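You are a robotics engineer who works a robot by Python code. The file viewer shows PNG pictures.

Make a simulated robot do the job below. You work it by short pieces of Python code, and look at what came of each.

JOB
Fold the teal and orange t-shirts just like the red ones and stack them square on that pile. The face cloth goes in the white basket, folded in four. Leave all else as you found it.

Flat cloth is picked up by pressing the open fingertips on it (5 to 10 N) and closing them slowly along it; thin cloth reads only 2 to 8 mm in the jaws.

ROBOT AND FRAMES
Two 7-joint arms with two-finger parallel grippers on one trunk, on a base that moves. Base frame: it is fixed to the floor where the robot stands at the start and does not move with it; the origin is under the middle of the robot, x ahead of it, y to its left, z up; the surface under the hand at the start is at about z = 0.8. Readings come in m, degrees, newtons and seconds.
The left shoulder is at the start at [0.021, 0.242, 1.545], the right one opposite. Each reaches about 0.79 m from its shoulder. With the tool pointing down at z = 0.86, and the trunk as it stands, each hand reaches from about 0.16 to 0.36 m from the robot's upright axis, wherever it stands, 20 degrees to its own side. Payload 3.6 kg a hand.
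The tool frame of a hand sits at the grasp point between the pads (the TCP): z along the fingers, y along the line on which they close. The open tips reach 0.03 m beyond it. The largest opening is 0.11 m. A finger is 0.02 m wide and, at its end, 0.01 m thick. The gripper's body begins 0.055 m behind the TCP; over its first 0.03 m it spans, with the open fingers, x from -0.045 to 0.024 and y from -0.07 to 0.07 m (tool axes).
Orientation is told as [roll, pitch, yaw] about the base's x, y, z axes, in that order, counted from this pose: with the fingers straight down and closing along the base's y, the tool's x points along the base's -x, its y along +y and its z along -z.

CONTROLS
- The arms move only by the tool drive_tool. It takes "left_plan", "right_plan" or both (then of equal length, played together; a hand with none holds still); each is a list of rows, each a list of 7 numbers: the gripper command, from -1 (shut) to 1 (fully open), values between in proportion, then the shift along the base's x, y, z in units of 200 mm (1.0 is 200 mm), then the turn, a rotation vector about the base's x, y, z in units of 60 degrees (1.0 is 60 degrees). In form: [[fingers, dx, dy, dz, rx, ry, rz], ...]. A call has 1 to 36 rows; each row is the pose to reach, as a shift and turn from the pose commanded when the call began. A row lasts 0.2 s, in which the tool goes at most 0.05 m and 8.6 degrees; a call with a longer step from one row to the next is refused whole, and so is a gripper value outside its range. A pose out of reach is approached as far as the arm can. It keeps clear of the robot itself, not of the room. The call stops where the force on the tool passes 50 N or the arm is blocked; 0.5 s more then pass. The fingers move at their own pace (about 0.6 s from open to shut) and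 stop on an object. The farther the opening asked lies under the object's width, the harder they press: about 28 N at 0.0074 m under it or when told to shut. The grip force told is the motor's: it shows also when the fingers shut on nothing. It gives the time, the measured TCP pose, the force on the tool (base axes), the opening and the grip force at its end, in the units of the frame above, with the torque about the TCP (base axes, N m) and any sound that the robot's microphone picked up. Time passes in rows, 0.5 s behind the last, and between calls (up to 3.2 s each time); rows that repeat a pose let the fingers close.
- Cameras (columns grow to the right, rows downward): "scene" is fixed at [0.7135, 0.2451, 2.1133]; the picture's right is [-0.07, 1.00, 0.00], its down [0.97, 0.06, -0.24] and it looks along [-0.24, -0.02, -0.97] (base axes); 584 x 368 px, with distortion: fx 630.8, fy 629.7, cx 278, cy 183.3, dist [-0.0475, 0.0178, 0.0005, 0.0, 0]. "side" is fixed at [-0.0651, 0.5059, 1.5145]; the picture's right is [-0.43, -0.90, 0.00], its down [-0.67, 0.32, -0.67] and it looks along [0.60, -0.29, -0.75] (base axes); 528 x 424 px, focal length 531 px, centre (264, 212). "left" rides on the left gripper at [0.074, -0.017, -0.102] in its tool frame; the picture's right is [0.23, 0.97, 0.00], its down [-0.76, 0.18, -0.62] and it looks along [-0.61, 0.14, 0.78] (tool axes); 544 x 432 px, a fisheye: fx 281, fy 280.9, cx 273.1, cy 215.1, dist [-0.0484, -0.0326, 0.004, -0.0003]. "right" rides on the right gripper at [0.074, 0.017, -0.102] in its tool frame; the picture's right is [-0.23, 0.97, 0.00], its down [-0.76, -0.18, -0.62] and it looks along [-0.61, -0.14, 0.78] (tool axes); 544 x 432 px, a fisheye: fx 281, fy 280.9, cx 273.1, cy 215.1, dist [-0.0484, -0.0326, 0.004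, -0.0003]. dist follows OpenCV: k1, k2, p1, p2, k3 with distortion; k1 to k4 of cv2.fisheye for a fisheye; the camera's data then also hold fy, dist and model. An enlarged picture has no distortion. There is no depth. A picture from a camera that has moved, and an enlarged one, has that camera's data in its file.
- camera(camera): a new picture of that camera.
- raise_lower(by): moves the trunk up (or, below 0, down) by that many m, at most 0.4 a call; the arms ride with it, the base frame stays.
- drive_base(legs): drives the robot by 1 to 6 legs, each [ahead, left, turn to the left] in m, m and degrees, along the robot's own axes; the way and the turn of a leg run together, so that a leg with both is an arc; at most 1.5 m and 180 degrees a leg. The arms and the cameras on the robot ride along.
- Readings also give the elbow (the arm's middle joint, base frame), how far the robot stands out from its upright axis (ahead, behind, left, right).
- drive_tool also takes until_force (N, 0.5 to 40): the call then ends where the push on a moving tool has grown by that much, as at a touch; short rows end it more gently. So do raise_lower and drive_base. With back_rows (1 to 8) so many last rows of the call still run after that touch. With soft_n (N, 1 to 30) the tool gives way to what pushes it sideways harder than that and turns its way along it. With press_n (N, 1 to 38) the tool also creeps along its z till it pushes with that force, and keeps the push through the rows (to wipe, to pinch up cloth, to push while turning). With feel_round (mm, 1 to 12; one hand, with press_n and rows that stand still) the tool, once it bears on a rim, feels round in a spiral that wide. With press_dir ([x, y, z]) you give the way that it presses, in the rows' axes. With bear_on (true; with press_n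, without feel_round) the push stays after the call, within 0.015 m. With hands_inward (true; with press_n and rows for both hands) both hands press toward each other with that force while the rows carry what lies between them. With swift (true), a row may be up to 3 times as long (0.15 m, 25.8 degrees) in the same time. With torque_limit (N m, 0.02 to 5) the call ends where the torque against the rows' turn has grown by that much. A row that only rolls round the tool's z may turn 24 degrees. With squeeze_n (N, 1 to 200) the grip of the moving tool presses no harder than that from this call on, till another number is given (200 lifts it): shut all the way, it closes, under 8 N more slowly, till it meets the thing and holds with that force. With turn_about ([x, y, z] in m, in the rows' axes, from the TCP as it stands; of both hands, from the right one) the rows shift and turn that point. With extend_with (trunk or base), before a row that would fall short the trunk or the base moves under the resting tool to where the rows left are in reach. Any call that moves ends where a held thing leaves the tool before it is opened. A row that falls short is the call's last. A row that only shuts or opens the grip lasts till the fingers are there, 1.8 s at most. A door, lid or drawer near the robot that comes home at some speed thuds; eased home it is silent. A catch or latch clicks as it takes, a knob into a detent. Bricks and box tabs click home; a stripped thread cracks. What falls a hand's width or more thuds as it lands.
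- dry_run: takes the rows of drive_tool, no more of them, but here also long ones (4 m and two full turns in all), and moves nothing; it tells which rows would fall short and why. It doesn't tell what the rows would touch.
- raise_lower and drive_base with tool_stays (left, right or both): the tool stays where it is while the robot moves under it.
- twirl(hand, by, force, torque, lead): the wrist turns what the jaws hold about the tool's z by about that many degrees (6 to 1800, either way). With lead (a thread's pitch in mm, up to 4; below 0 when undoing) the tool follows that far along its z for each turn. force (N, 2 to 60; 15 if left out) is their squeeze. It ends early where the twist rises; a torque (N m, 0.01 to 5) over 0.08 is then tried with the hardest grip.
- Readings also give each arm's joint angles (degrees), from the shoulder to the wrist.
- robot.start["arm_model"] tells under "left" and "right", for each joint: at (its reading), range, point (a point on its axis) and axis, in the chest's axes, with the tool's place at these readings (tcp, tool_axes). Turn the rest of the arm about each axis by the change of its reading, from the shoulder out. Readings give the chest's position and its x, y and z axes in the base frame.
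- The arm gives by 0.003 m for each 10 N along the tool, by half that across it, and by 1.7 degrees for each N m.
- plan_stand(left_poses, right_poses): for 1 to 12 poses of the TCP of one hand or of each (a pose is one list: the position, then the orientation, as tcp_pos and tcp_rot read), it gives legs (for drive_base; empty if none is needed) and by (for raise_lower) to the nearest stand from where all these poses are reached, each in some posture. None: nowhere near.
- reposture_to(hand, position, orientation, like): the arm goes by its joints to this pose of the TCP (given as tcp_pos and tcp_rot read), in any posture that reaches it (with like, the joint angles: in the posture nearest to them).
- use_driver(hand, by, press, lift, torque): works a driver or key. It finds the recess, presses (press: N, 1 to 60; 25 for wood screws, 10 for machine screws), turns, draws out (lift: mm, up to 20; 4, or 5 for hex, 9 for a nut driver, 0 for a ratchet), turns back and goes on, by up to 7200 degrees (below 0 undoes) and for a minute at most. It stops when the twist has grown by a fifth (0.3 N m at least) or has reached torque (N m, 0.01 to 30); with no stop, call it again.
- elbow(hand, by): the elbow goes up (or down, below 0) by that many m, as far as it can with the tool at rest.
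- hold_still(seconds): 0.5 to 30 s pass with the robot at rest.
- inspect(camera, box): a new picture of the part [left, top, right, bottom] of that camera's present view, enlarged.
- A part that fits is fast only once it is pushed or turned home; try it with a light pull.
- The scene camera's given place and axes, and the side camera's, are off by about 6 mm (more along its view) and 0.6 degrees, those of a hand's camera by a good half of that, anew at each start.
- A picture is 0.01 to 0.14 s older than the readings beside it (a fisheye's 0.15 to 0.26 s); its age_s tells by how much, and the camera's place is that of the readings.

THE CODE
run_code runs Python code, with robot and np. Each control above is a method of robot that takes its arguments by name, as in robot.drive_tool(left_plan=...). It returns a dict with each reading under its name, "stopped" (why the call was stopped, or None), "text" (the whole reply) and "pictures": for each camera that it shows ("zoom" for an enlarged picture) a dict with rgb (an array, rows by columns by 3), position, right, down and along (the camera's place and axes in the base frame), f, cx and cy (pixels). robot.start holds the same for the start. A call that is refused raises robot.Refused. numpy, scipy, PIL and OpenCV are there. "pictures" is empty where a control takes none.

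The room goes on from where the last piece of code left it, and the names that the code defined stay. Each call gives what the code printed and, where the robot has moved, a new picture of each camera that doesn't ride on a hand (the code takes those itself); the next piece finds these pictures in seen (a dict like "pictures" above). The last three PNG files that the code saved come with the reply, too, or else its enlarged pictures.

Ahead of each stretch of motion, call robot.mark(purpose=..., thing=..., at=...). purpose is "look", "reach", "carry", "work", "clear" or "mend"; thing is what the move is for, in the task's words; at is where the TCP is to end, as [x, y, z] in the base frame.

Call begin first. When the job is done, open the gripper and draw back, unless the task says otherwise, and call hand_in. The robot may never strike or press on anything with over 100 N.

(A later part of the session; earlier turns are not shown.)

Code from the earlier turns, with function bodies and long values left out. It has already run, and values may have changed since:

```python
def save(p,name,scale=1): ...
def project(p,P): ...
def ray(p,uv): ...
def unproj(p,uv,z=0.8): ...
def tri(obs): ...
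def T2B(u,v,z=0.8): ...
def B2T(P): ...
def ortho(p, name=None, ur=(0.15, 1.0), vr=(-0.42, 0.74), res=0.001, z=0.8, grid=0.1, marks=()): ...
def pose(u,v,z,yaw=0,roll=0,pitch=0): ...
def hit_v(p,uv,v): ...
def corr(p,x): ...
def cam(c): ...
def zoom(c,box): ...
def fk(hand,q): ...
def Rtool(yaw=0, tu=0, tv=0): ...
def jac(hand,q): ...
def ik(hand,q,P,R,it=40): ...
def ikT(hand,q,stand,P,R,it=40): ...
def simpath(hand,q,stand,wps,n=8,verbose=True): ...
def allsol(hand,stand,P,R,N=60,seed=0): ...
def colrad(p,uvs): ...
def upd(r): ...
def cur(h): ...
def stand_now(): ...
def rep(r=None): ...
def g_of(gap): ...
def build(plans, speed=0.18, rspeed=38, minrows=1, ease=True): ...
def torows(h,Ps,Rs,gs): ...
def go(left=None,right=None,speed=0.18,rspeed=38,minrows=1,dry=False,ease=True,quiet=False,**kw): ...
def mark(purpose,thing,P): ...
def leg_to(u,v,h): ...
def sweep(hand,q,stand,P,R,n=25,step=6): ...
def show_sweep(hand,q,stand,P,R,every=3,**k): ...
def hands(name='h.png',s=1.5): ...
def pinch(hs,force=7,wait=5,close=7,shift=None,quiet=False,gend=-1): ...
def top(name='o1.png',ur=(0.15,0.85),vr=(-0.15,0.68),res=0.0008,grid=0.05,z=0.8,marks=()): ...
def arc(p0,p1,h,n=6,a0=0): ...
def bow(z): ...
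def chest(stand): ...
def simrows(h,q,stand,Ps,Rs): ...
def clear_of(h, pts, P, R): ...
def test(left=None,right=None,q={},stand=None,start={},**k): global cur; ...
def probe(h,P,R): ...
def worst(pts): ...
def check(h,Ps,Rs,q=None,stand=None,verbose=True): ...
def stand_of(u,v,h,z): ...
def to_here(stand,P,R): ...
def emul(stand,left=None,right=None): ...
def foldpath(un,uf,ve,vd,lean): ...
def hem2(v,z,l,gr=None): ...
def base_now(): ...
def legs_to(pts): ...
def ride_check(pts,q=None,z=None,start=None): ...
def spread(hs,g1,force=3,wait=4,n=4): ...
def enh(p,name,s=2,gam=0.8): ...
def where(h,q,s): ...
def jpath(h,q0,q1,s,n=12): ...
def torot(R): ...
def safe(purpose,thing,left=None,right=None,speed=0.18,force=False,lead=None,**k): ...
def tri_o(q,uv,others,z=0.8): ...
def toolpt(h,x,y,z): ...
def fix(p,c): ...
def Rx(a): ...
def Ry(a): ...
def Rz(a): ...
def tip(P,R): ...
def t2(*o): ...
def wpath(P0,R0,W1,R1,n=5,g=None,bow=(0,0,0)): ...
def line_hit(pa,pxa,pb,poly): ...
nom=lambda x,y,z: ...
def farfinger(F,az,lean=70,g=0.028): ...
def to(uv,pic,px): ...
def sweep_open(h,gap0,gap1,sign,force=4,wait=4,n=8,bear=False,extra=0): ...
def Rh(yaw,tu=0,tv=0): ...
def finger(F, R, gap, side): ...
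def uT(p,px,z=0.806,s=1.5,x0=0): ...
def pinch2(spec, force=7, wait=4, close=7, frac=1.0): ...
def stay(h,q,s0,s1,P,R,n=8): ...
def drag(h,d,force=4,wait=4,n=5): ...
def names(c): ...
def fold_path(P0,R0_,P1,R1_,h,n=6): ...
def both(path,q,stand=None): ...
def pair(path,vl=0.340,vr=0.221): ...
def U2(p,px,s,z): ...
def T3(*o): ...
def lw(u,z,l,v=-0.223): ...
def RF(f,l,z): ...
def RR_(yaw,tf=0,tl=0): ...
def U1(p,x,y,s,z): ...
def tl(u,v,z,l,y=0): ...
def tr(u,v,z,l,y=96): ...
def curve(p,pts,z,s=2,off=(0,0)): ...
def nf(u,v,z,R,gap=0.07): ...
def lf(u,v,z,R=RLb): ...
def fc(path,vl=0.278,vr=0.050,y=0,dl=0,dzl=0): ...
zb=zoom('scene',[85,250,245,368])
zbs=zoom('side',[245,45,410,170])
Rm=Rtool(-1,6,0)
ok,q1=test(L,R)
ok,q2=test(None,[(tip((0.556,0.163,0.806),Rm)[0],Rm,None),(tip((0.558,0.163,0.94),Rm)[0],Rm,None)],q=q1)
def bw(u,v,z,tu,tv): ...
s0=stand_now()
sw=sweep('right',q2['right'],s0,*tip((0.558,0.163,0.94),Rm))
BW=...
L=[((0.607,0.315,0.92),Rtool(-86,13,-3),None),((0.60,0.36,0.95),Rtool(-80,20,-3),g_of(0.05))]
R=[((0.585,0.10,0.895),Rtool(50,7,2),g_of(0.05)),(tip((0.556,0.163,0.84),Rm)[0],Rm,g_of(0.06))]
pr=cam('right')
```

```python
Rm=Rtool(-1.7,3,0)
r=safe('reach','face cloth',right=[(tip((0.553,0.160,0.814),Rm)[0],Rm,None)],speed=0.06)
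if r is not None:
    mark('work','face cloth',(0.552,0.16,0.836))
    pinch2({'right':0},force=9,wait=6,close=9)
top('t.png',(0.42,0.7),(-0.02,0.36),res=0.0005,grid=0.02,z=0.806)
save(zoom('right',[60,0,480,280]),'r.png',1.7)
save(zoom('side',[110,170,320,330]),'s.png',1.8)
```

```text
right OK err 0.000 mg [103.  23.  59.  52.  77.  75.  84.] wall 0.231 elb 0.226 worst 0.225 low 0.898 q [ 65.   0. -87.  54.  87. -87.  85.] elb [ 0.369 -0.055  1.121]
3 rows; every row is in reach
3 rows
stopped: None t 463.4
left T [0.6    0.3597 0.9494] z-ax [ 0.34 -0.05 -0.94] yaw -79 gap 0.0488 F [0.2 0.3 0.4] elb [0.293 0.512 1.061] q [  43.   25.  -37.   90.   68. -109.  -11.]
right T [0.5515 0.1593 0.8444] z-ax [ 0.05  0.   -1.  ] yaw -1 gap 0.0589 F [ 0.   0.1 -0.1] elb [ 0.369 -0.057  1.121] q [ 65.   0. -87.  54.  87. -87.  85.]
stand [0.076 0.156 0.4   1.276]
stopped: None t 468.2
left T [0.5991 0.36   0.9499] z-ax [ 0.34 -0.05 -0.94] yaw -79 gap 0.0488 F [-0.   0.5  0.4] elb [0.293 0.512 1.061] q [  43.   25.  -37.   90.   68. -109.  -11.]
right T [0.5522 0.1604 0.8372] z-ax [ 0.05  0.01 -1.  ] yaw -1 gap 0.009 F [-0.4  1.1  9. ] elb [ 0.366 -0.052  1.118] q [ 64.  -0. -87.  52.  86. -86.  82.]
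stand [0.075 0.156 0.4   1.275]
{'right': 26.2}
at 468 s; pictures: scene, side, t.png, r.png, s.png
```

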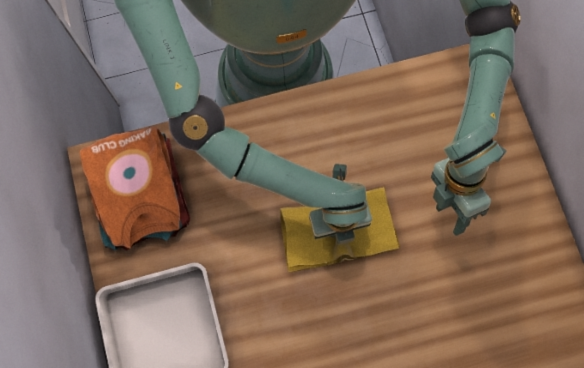

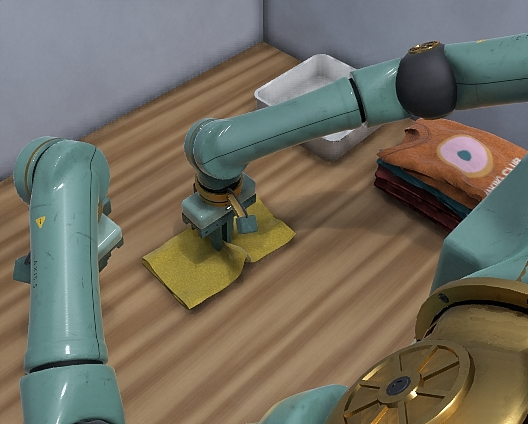

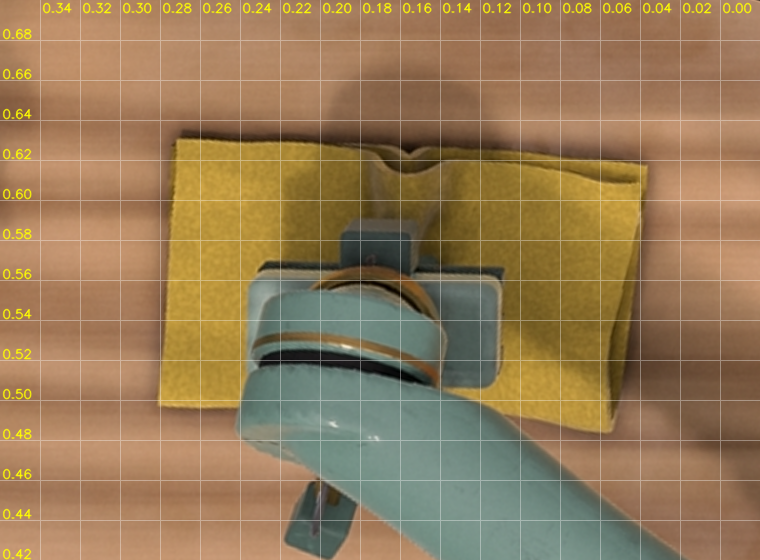

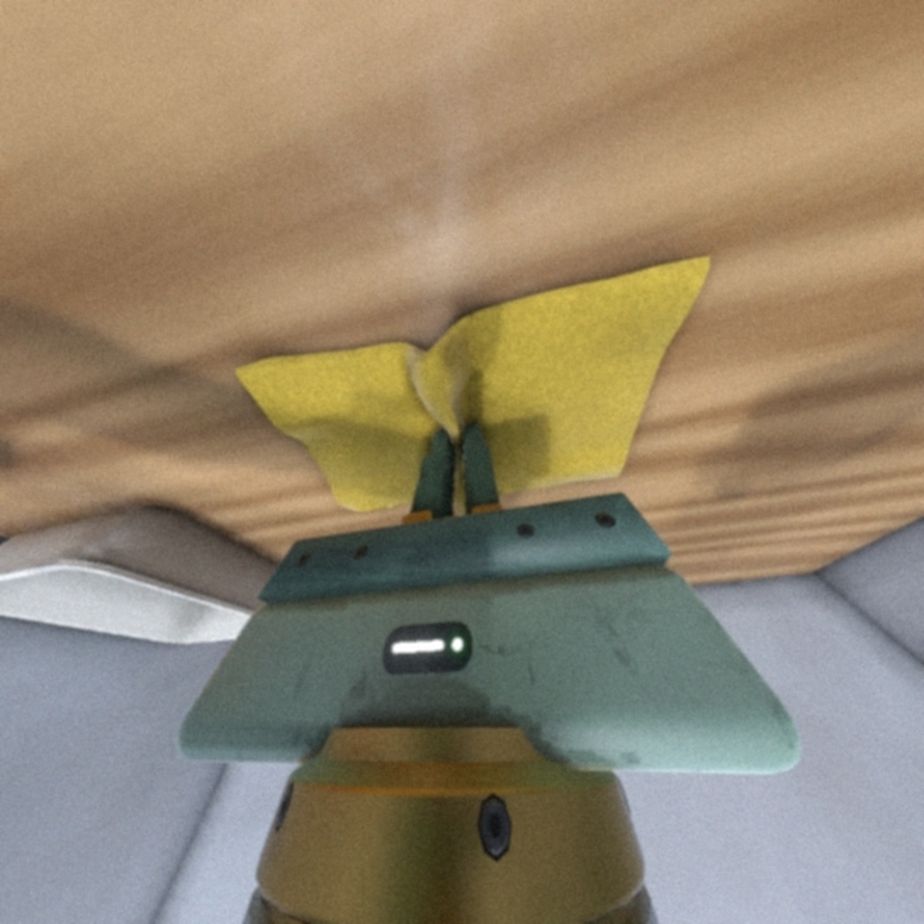

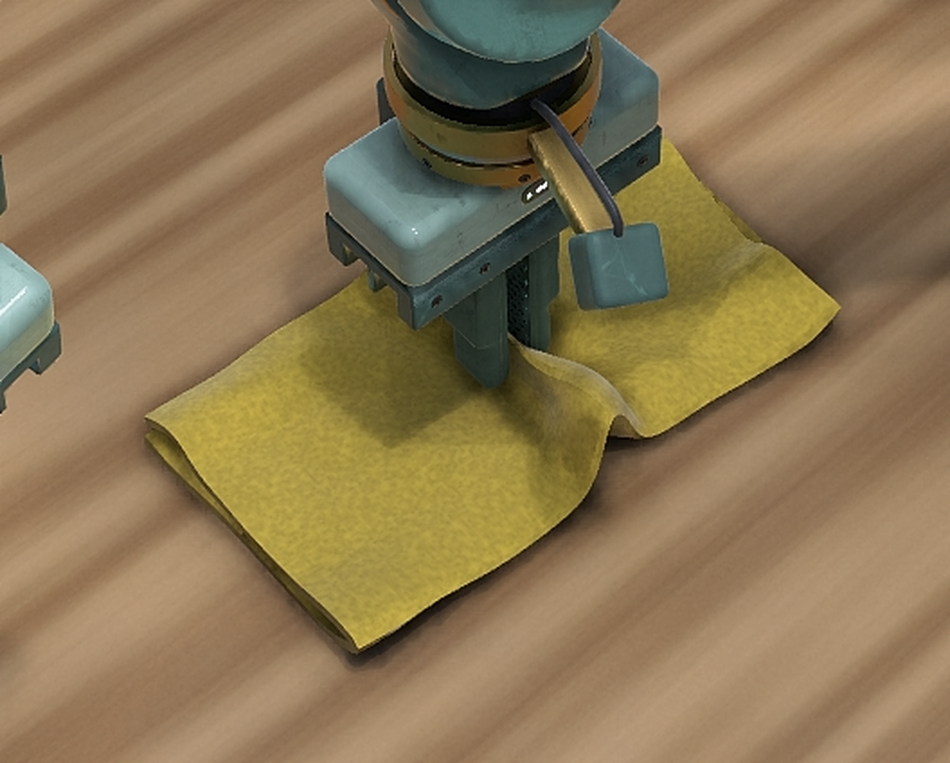

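```python
r=safe('work','face cloth',right=[(tip((0.555,0.160,0.87),Rm)[0],Rm,None),(tip((0.56,0.158,0.955),Rtool(-1.5,5,0))[0],Rtool(-1.5,5,0),None)],speed=0.09)
save(zoom('scene',[280,170,420,290]),'a.png',1.5)
save(cam('right'),'r.png',1.7)
save(zoom('side',[110,130,320,330]),'s.png',1.8)
```

```text
right OK err 0.000 mg [92. 23. 61. 52. 62. 59. 71.] wall 0.202 elb 0.197 worst 0.196 low 0.899 q [  78.    7.  -84.   73.  102. -105.  101.] elb [ 0.398 -0.093  1.187]
9 rows; every row is in reach
9 rows
stopped: None t 470.4
left T [0.5992 0.3604 0.9498] z-ax [ 0.35 -0.05 -0.94] yaw -79 gap 0.0488 F [0.2 0.7 0.5] elb [0.291 0.514 1.06 ] q [  43.   25.  -37.   91.   68. -109.  -12.]
right T [0.5572 0.1567 0.9814] z-ax [ 0.08 -0.   -1.  ] yaw -2 gap 0.0088 F [ 0.1  0.1 -0.5] elb [ 0.397 -0.093  1.184] q [  77.    7.  -83.   73.  101. -106.  101.]
stand [0.076 0.156 0.4   1.275]
at 472 s; pictures: scene, side, a.png, r.png, s.png
```

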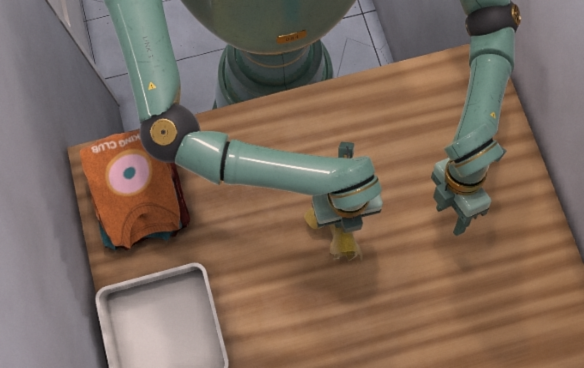

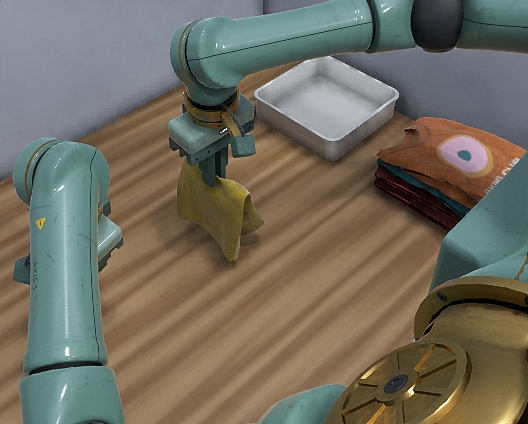

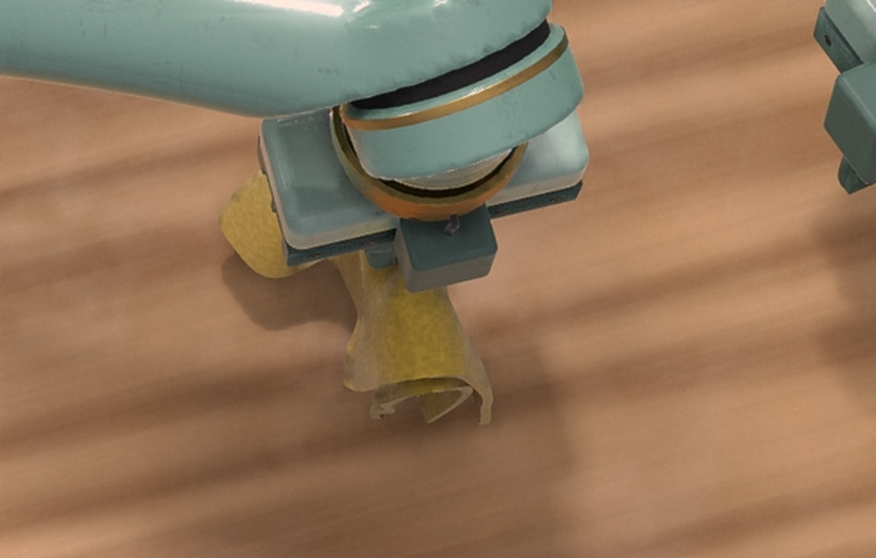

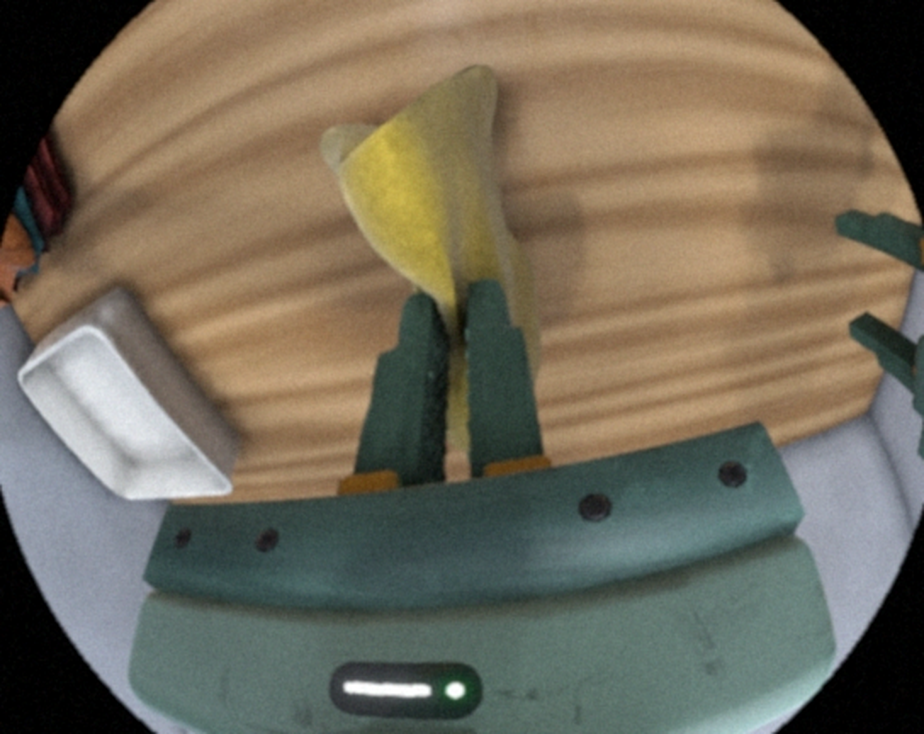

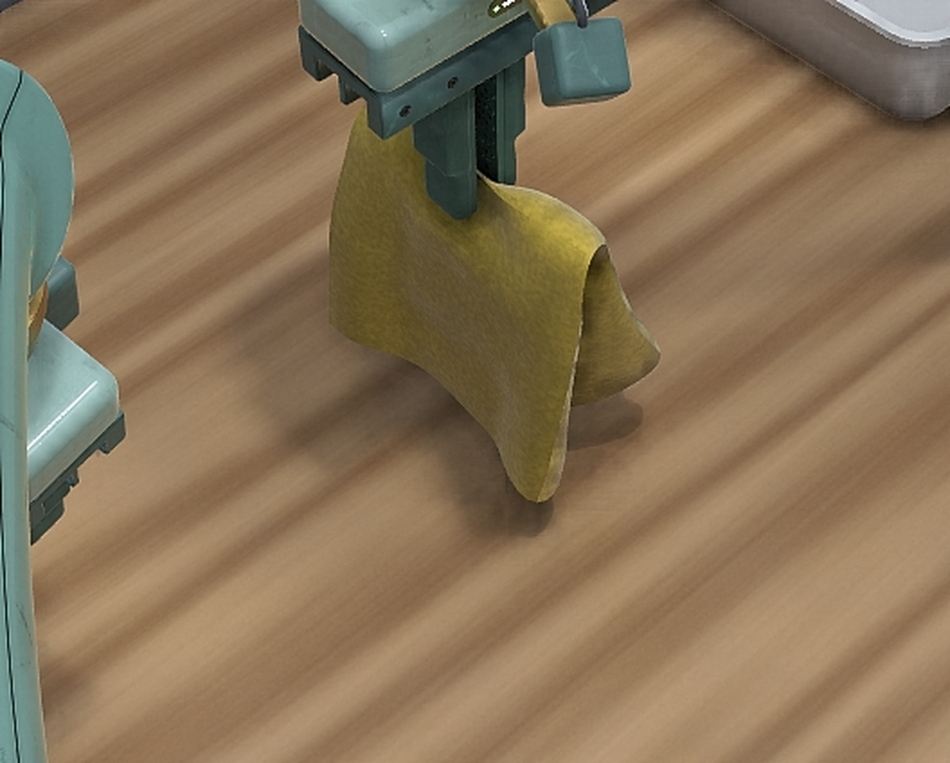

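```python
BW=[bw(0.61,0.06,0.95,10,0),bw(0.648,-0.05,0.945,13,-1),bw(0.655,-0.13,0.928,14,-3),bw(0.655,-0.19,0.905,14,-6)]
BW2=[bw(0.655,-0.235,0.872,15,-8),bw(0.655,-0.264,0.845,16,-9),bw(0.655,-0.275,0.83,16,-9)]
ok,qq=test(None,BW); test(None,BW2,q=qq)
r=safe('carry','face cloth',right=BW,speed=[0.16,0.16,0.1,0.08])
save(zoom('scene',[85,250,260,368]),'a.png',1.5)
save(cam('right'),'r.png',1.7)
save(zoom('side',[230,30,420,180]),'s.png',1.8)
```

```text
right OK err 0.000 mg [93. 32. 64. 64. 64. 59. 73.] wall 0.032 elb 0.027 worst 0.024 low 0.974 q [ 69.  40. -74.  66.  85. -85.  53.] elb [ 0.334 -0.263  1.17 ]
right OK err 0.000 mg [102.  61.  73.  46.  81.  83. 123.] wall 0.029 elb 0.024 worst 0.021 low 0.893 q [ 63.  38. -73.  48.  79. -67.  33.] elb [ 0.325 -0.256  1.142]
right OK err 0.000 mg [93. 32. 64. 64. 64. 59. 73.] wall 0.032 elb 0.027 worst 0.024 low 0.974 q [ 69.  40. -74.  66.  85. -85.  53.] elb [ 0.334 -0.263  1.17 ]
15 rows; every row is in reach
15 rows
stopped: None t 476.2
left T [0.5992 0.3601 0.9498] z-ax [ 0.35 -0.05 -0.94] yaw -79 gap 0.0488 F [0.2 0.6 0.2] elb [0.291 0.514 1.061] q [  43.   25.  -37.   91.   67. -109.  -12.]
right T [ 0.647  -0.1867  0.9329] z-ax [ 0.24 -0.1  -0.97] yaw -1 gap 0.0086 F [ 0.1  0.3 -0.4] elb [ 0.333 -0.264  1.172] q [ 69.  40. -75.  66.  86. -84.  53.]
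stand [0.076 0.156 0.4   1.276]
at 477 s; pictures: scene, side, a.png, r.png, s.png
```

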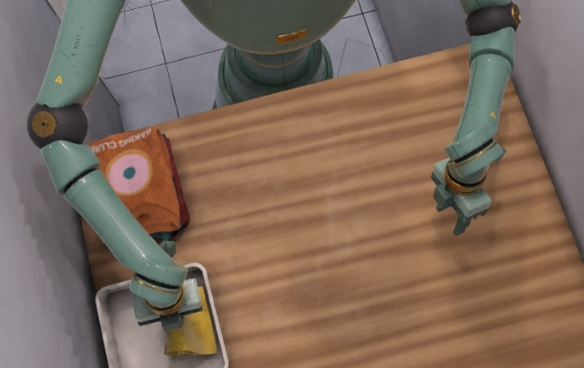

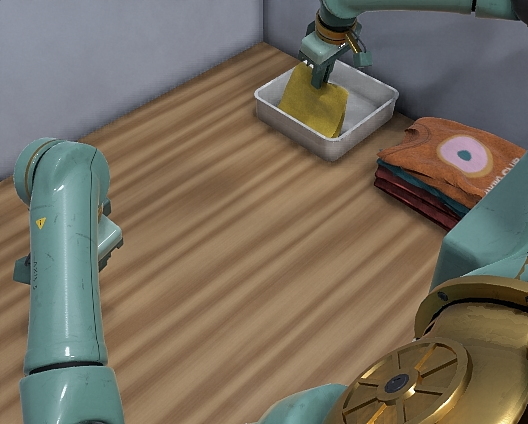

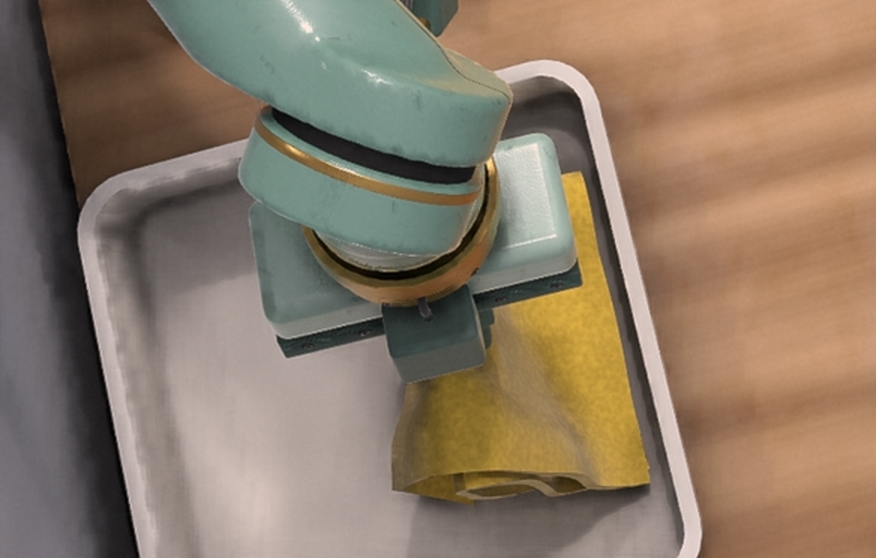

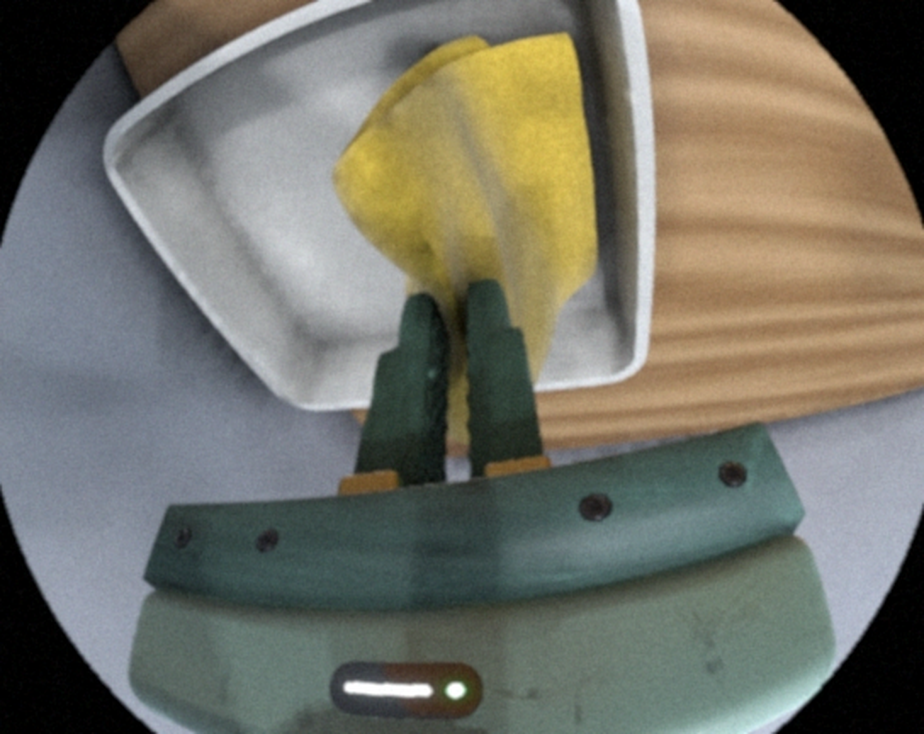

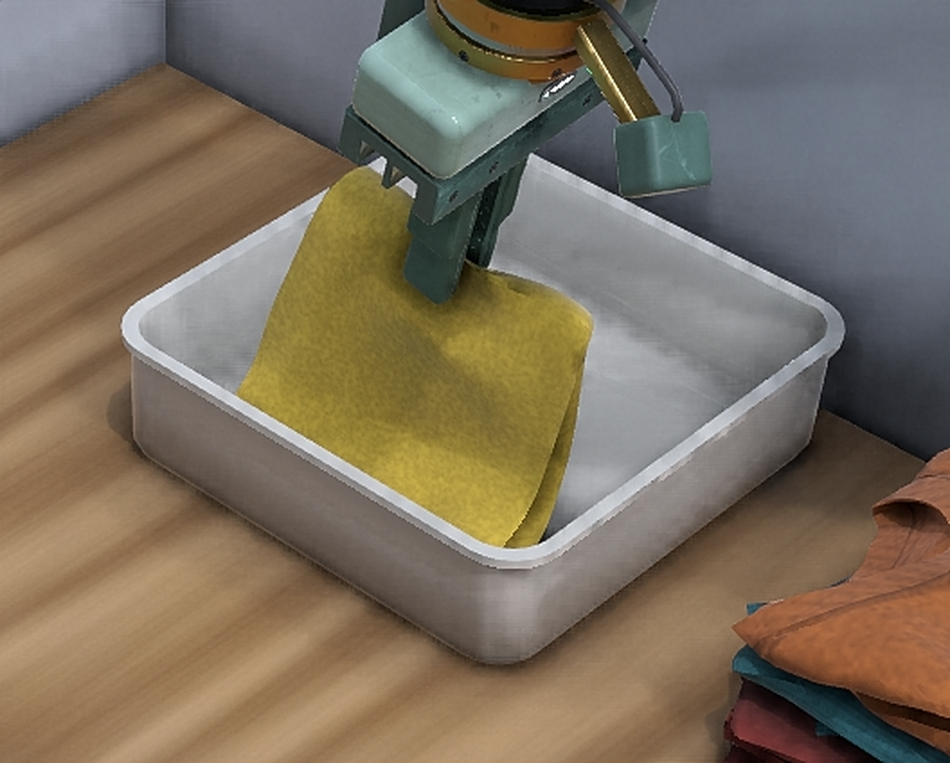

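```python
enh(zoom('scene',[158,315,225,368]),'a.png',1.8)
enh(zoom('right',[180,0,380,180]),'r.png',1.7)
```

```text
at 477 s; pictures: a.png, r.png
```

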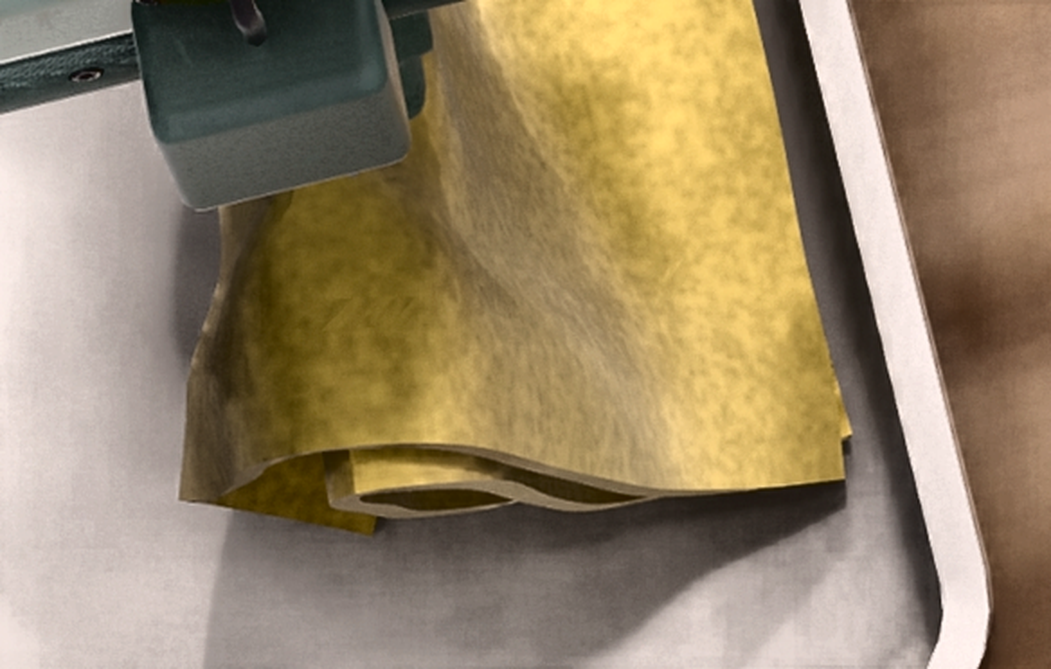

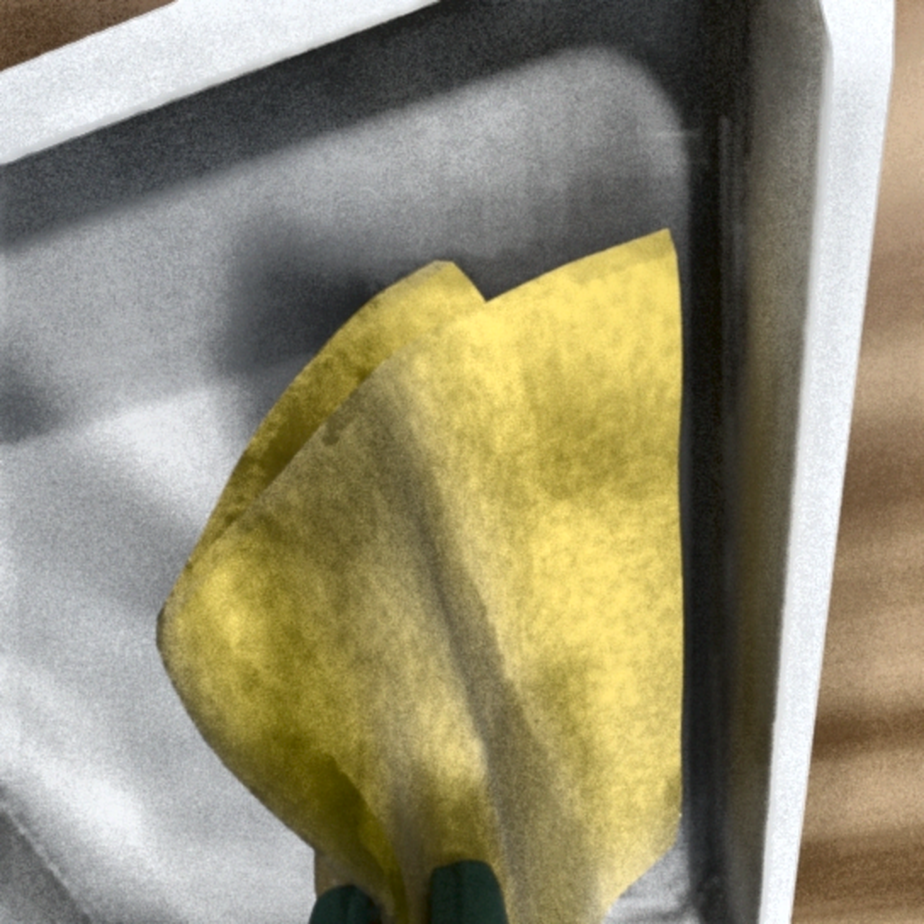

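```python
za=zoom('scene',[158,315,225,368]); zr=zoom('right',[180,0,380,180])
print('bottom far',U1(za,375,533,1.8,0.807),'top far',U1(za,845,480,1.8,0.807),'bottom near',U1(zr,447,262,1.7,0.807),'top near',U1(zr,668,230,1.7,0.807))
BW2=[bw(0.653,-0.235,0.882,15,-11),bw(0.651,-0.272,0.852,17,-17),bw(0.65,-0.294,0.828,18,-20)]
r=safe('carry','face cloth',right=BW2,speed=0.07)
save(zoom('scene',[85,250,260,368]),'a.png',1.5)
save(cam('right'),'r.png',1.7)
save(zoom('side',[230,30,420,180]),'s.png',1.8)
```

```text
bottom far [ 0.7259 -0.2202  0.807 ] top far [ 0.7377 -0.1454  0.807 ] bottom near [ 0.5898 -0.1751  0.807 ] top near [ 0.5942 -0.137   0.807 ]
right OK err 0.000 mg [100.  62.  67.  51.  79.  80. 120.] wall 0.026 elb 0.021 worst 0.019 low 0.873 q [ 63.  39. -80.  53.  66. -68.  47.] elb [ 0.322 -0.259  1.142]
10 rows; every row is in reach
10 rows
stopped: None t 479.3
left T [0.599  0.3603 0.9499] z-ax [ 0.35 -0.05 -0.94] yaw -79 gap 0.0488 F [0.2 0.6 0.1] elb [0.291 0.514 1.061] q [  43.   25.  -37.   91.   67. -109.  -12.]
right T [ 0.6408 -0.2839  0.8559] z-ax [ 0.31 -0.34 -0.89] yaw -3 gap 0.0083 F [-0.3  0.5  1.5] elb [ 0.32  -0.26   1.141] q [ 62.  39. -78.  54.  66. -68.  47.]
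stand [0.076 0.156 0.4   1.276]
at 479 s; pictures: scene, side, a.png, r.png, s.png
```

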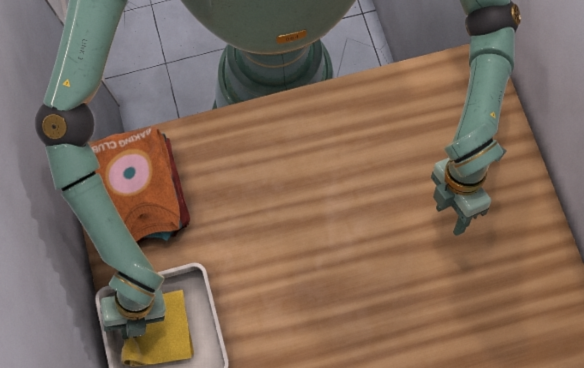

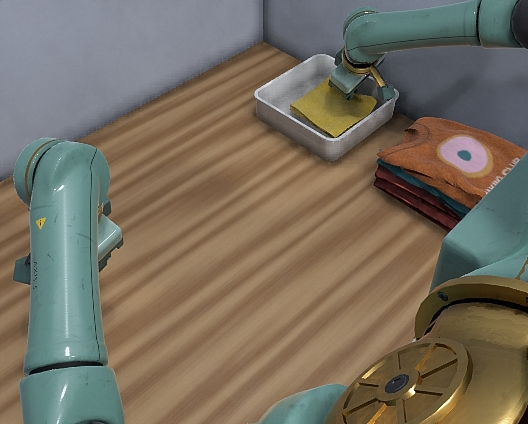

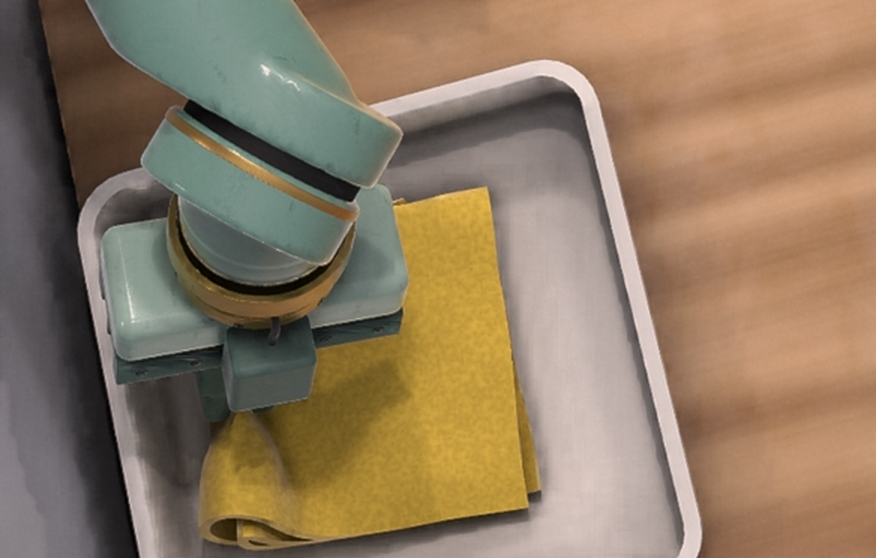

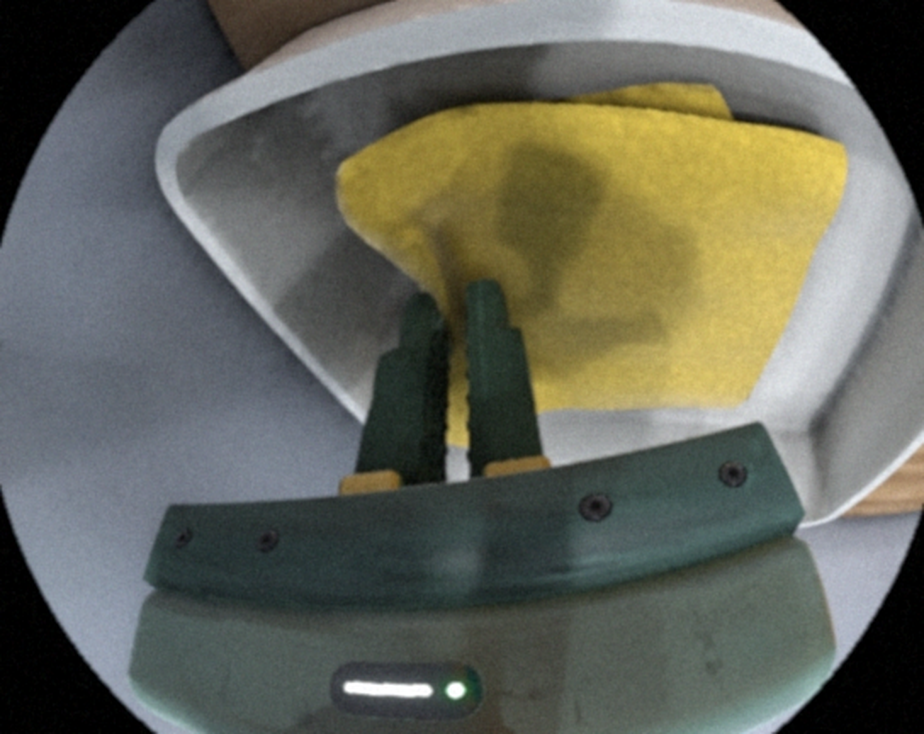

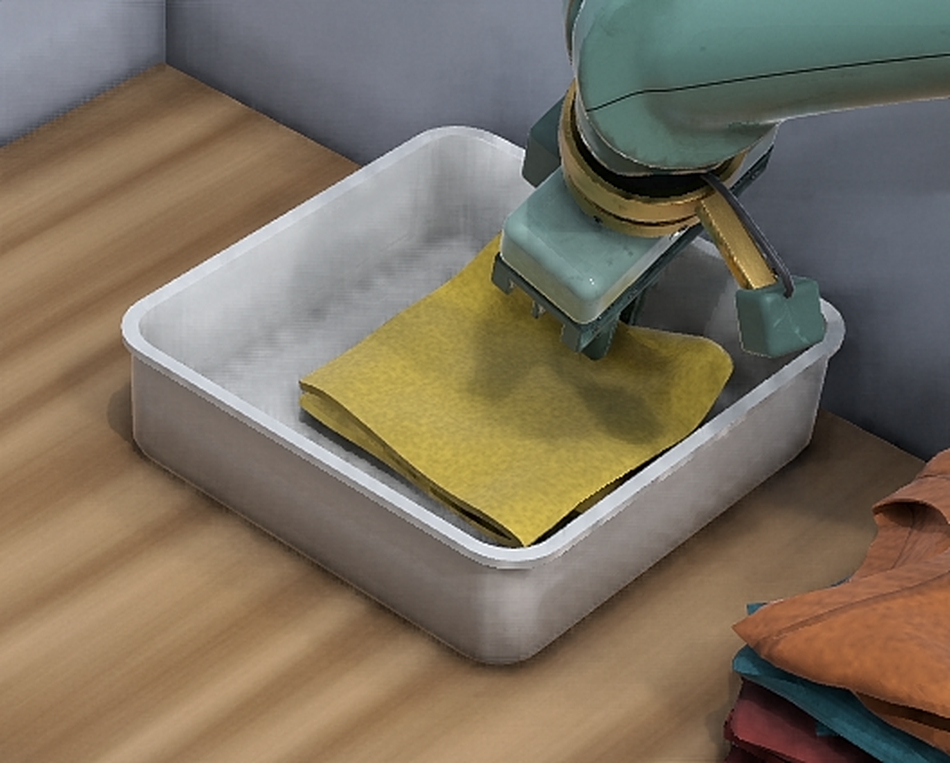

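```python
pr=cam('right'); za=zoom('scene',[110,280,215,368]); enh(za,'a.png',1.8)
zr=zoom('right',[300,20,520,130]); enh(zr,'r.png',1.7)
print('bottom near',U1(pr,714,86,1.7,0.81),U1(pr,733,120,1.7,0.81),'top near',U1(pr,846,148,1.7,0.812),U1(pr,846,148,1.7,0.818),'top far',U1(pr,748,400,1.7,0.82))
ortho(pr,'or.png',ur=(0.55,0.76),vr=(-0.34,-0.12),res=0.0003,z=0.812,grid=0.02)
```

```text
bottom near [ 0.5821 -0.2194  0.81  ] [ 0.5912 -0.2145  0.81  ] top near [ 0.5905 -0.1808  0.812 ] [ 0.5874 -0.1841  0.818 ] top far [ 0.7077 -0.1901  0.82  ]
at 479 s; pictures: a.png, r.png, or.png
```

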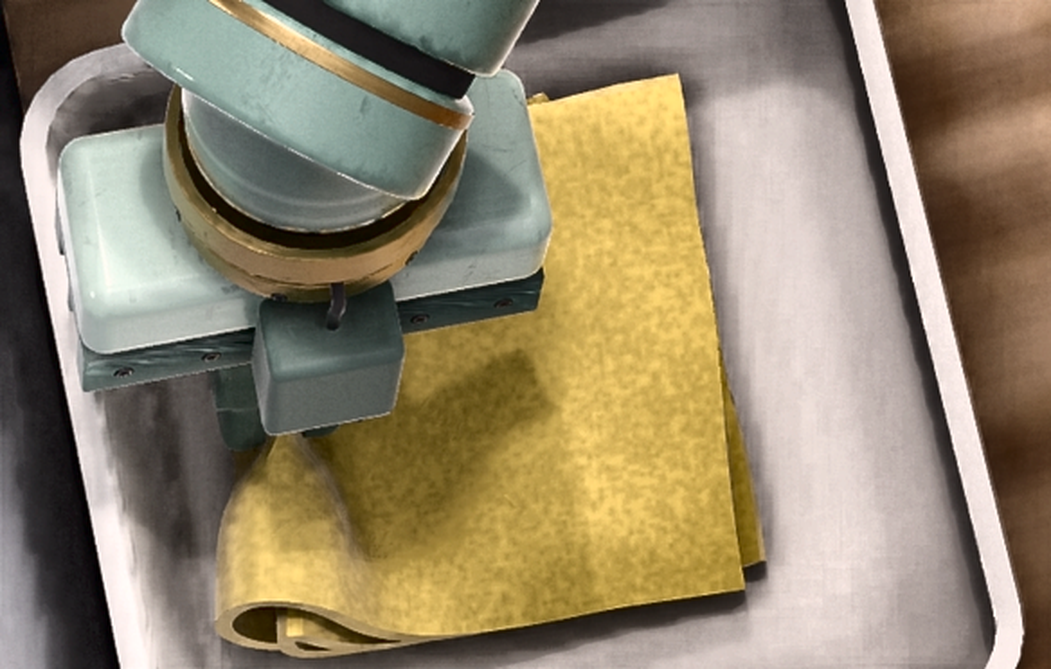

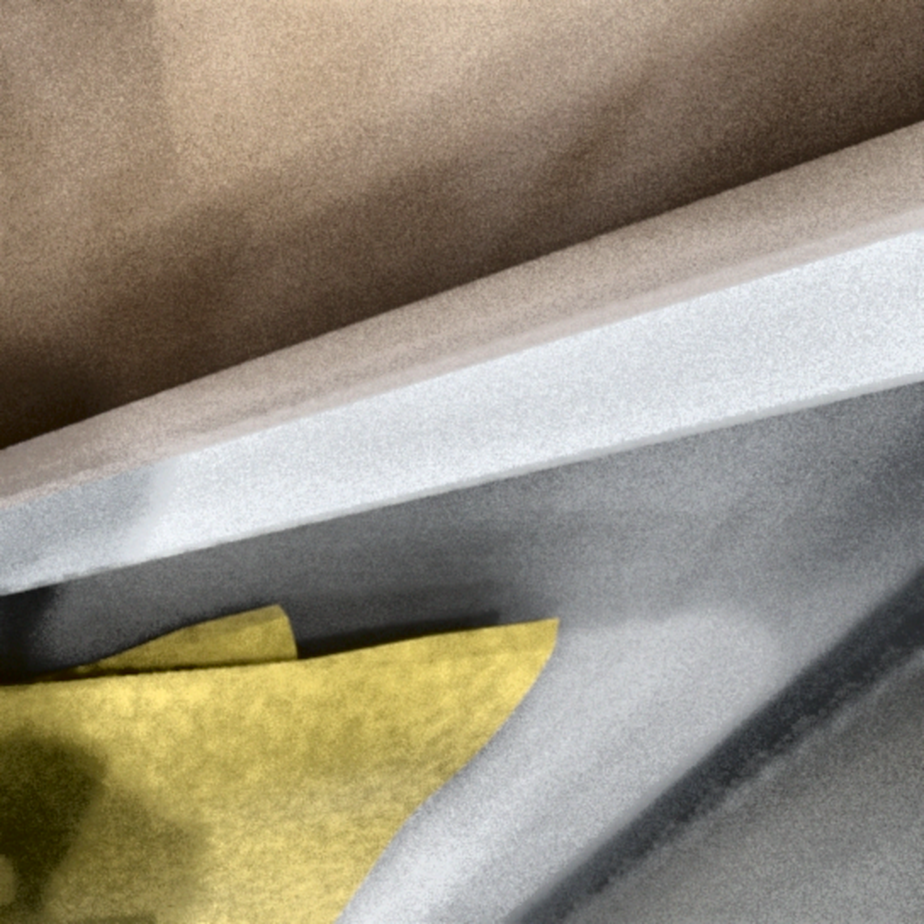

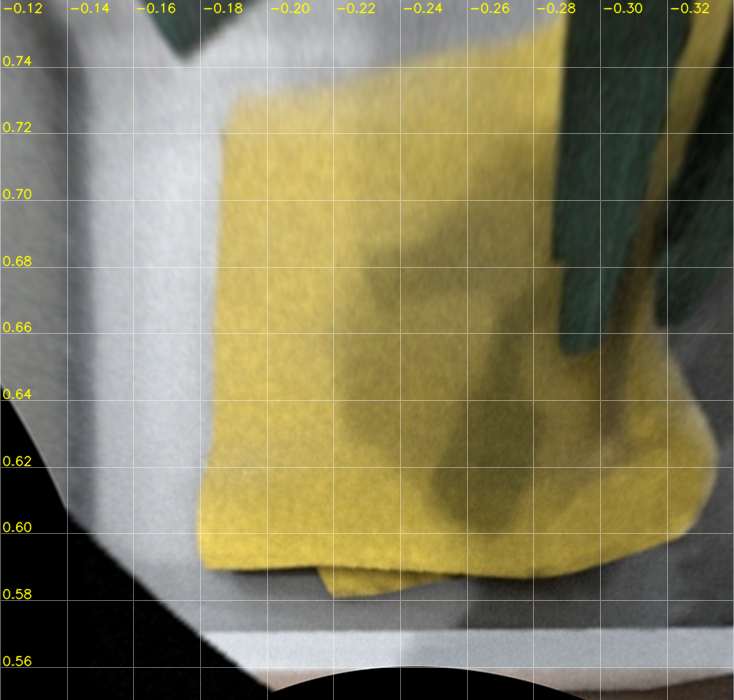

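```python
W=[bw(0.652,-0.251,0.828,16,-10),bw(0.653,-0.247,0.845,15,-9),bw(0.653,-0.238,0.875,14,-7),bw(0.653,-0.232,0.893,14,-6)]
r=safe('mend','face cloth',right=W[:1],speed=0.05)
pr=cam('right'); ortho(pr,'or1.png',ur=(0.55,0.76),vr=(-0.34,-0.12),res=0.0003,z=0.812,grid=0.02)
za=zoom('scene',[110,280,225,368]); enh(za,'a.png',1.6)
```

```text
right OK err 0.000 mg [107.  61.  69.  51.  88.  95. 127.] wall 0.036 elb 0.031 worst 0.030 low 0.878 q [ 63.  38. -75.  53.  76. -69.  40.] elb [ 0.325 -0.254  1.14 ]
4 rows; every row is in reach
4 rows
stopped: None t 480.5
left T [0.5992 0.3602 0.9498] z-ax [ 0.35 -0.05 -0.94] yaw -79 gap 0.0488 F [0.3 0.8 0.3] elb [0.291 0.514 1.061] q [  43.   25.  -37.   91.   67. -109.  -12.]
right T [ 0.6441 -0.2456  0.8561] z-ax [ 0.27 -0.18 -0.95] yaw -2 gap 0.0082 F [ 0.1 -0.4  0.7] elb [ 0.325 -0.253  1.139] q [ 62.  38. -74.  53.  75. -69.  41.]
stand [0.076 0.156 0.4   1.276]
at 481 s; pictures: scene, side, or1.png, a.png
```

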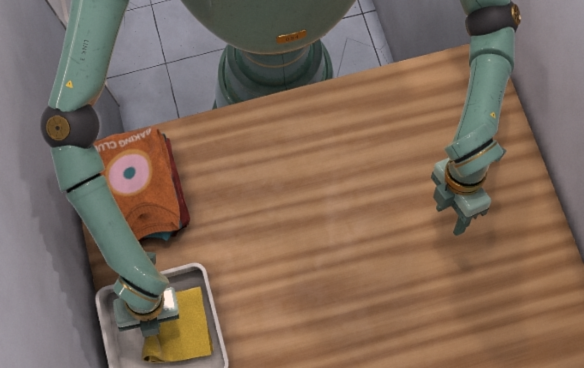

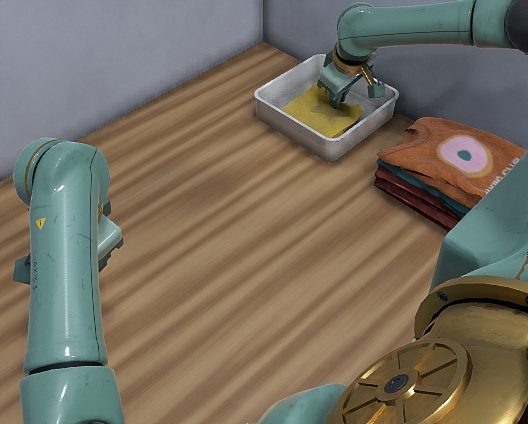

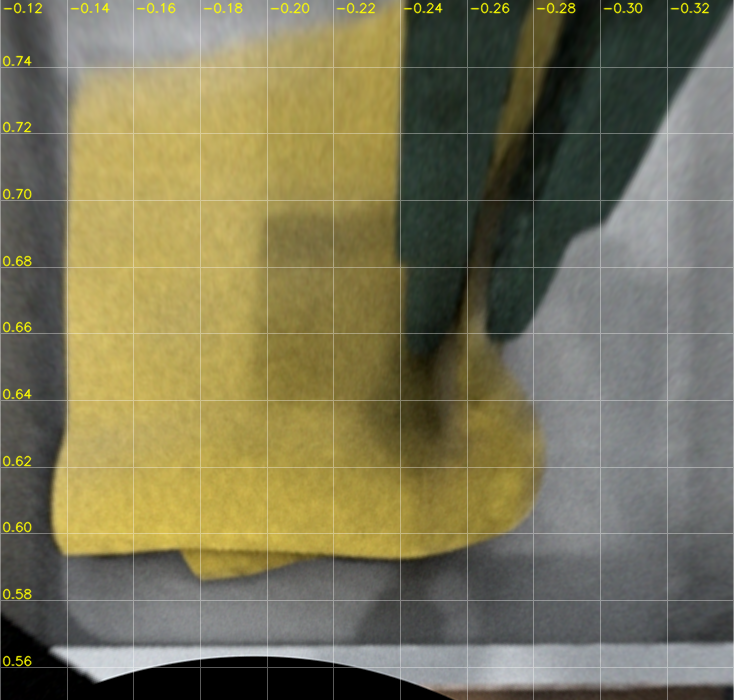

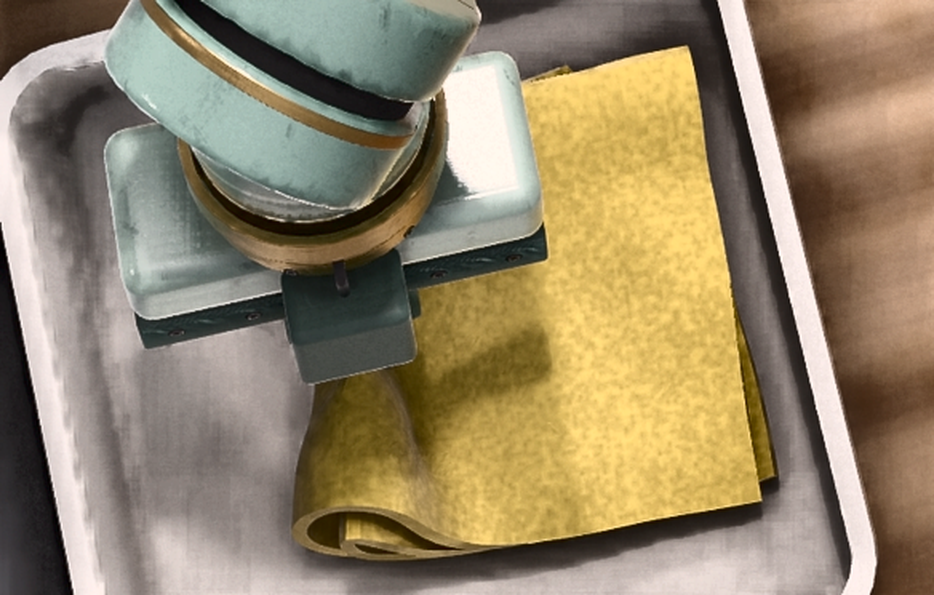

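```python
W=[bw(0.653,-0.245,0.85,15,-9),bw(0.653,-0.236,0.877,14,-7),bw(0.653,-0.232,0.895,14,-6)]
r=safe('mend','face cloth',right=W,speed=0.06)
pr=cam('right'); ortho(pr,'or1.png',ur=(0.55,0.76),vr=(-0.34,-0.12),res=0.0003,z=0.81,grid=0.02)
za=zoom('scene',[110,280,225,368]); enh(za,'a.png',1.6)
save(zoom('side',[245,40,410,170]),'s.png',1.8)
```

```text
right OK err 0.000 mg [102.  61.  73.  52.  79.  83. 127.] wall 0.022 elb 0.017 worst 0.013 low 0.897 q [ 68.  42. -72.  62.  85. -81.  45.] elb [ 0.324 -0.273  1.167]
6 rows; every row is in reach
6 rows
stopped: None t 482.6
left T [0.5993 0.3603 0.9497] z-ax [ 0.35 -0.05 -0.94] yaw -79 gap 0.0488 F [0.3 0.5 0.4] elb [0.291 0.514 1.061] q [  43.   25.  -37.   91.   67. -109.  -12.]
right T [ 0.6461 -0.2295  0.9233] z-ax [ 0.24 -0.1  -0.97] yaw -1 gap 0.0081 F [ 0.2 -0.1  0. ] elb [ 0.324 -0.274  1.17 ] q [ 68.  42. -73.  62.  86. -80.  44.]
stand [0.076 0.156 0.4   1.276]
at 483 s; pictures: scene, side, or1.png, a.png, s.png
```

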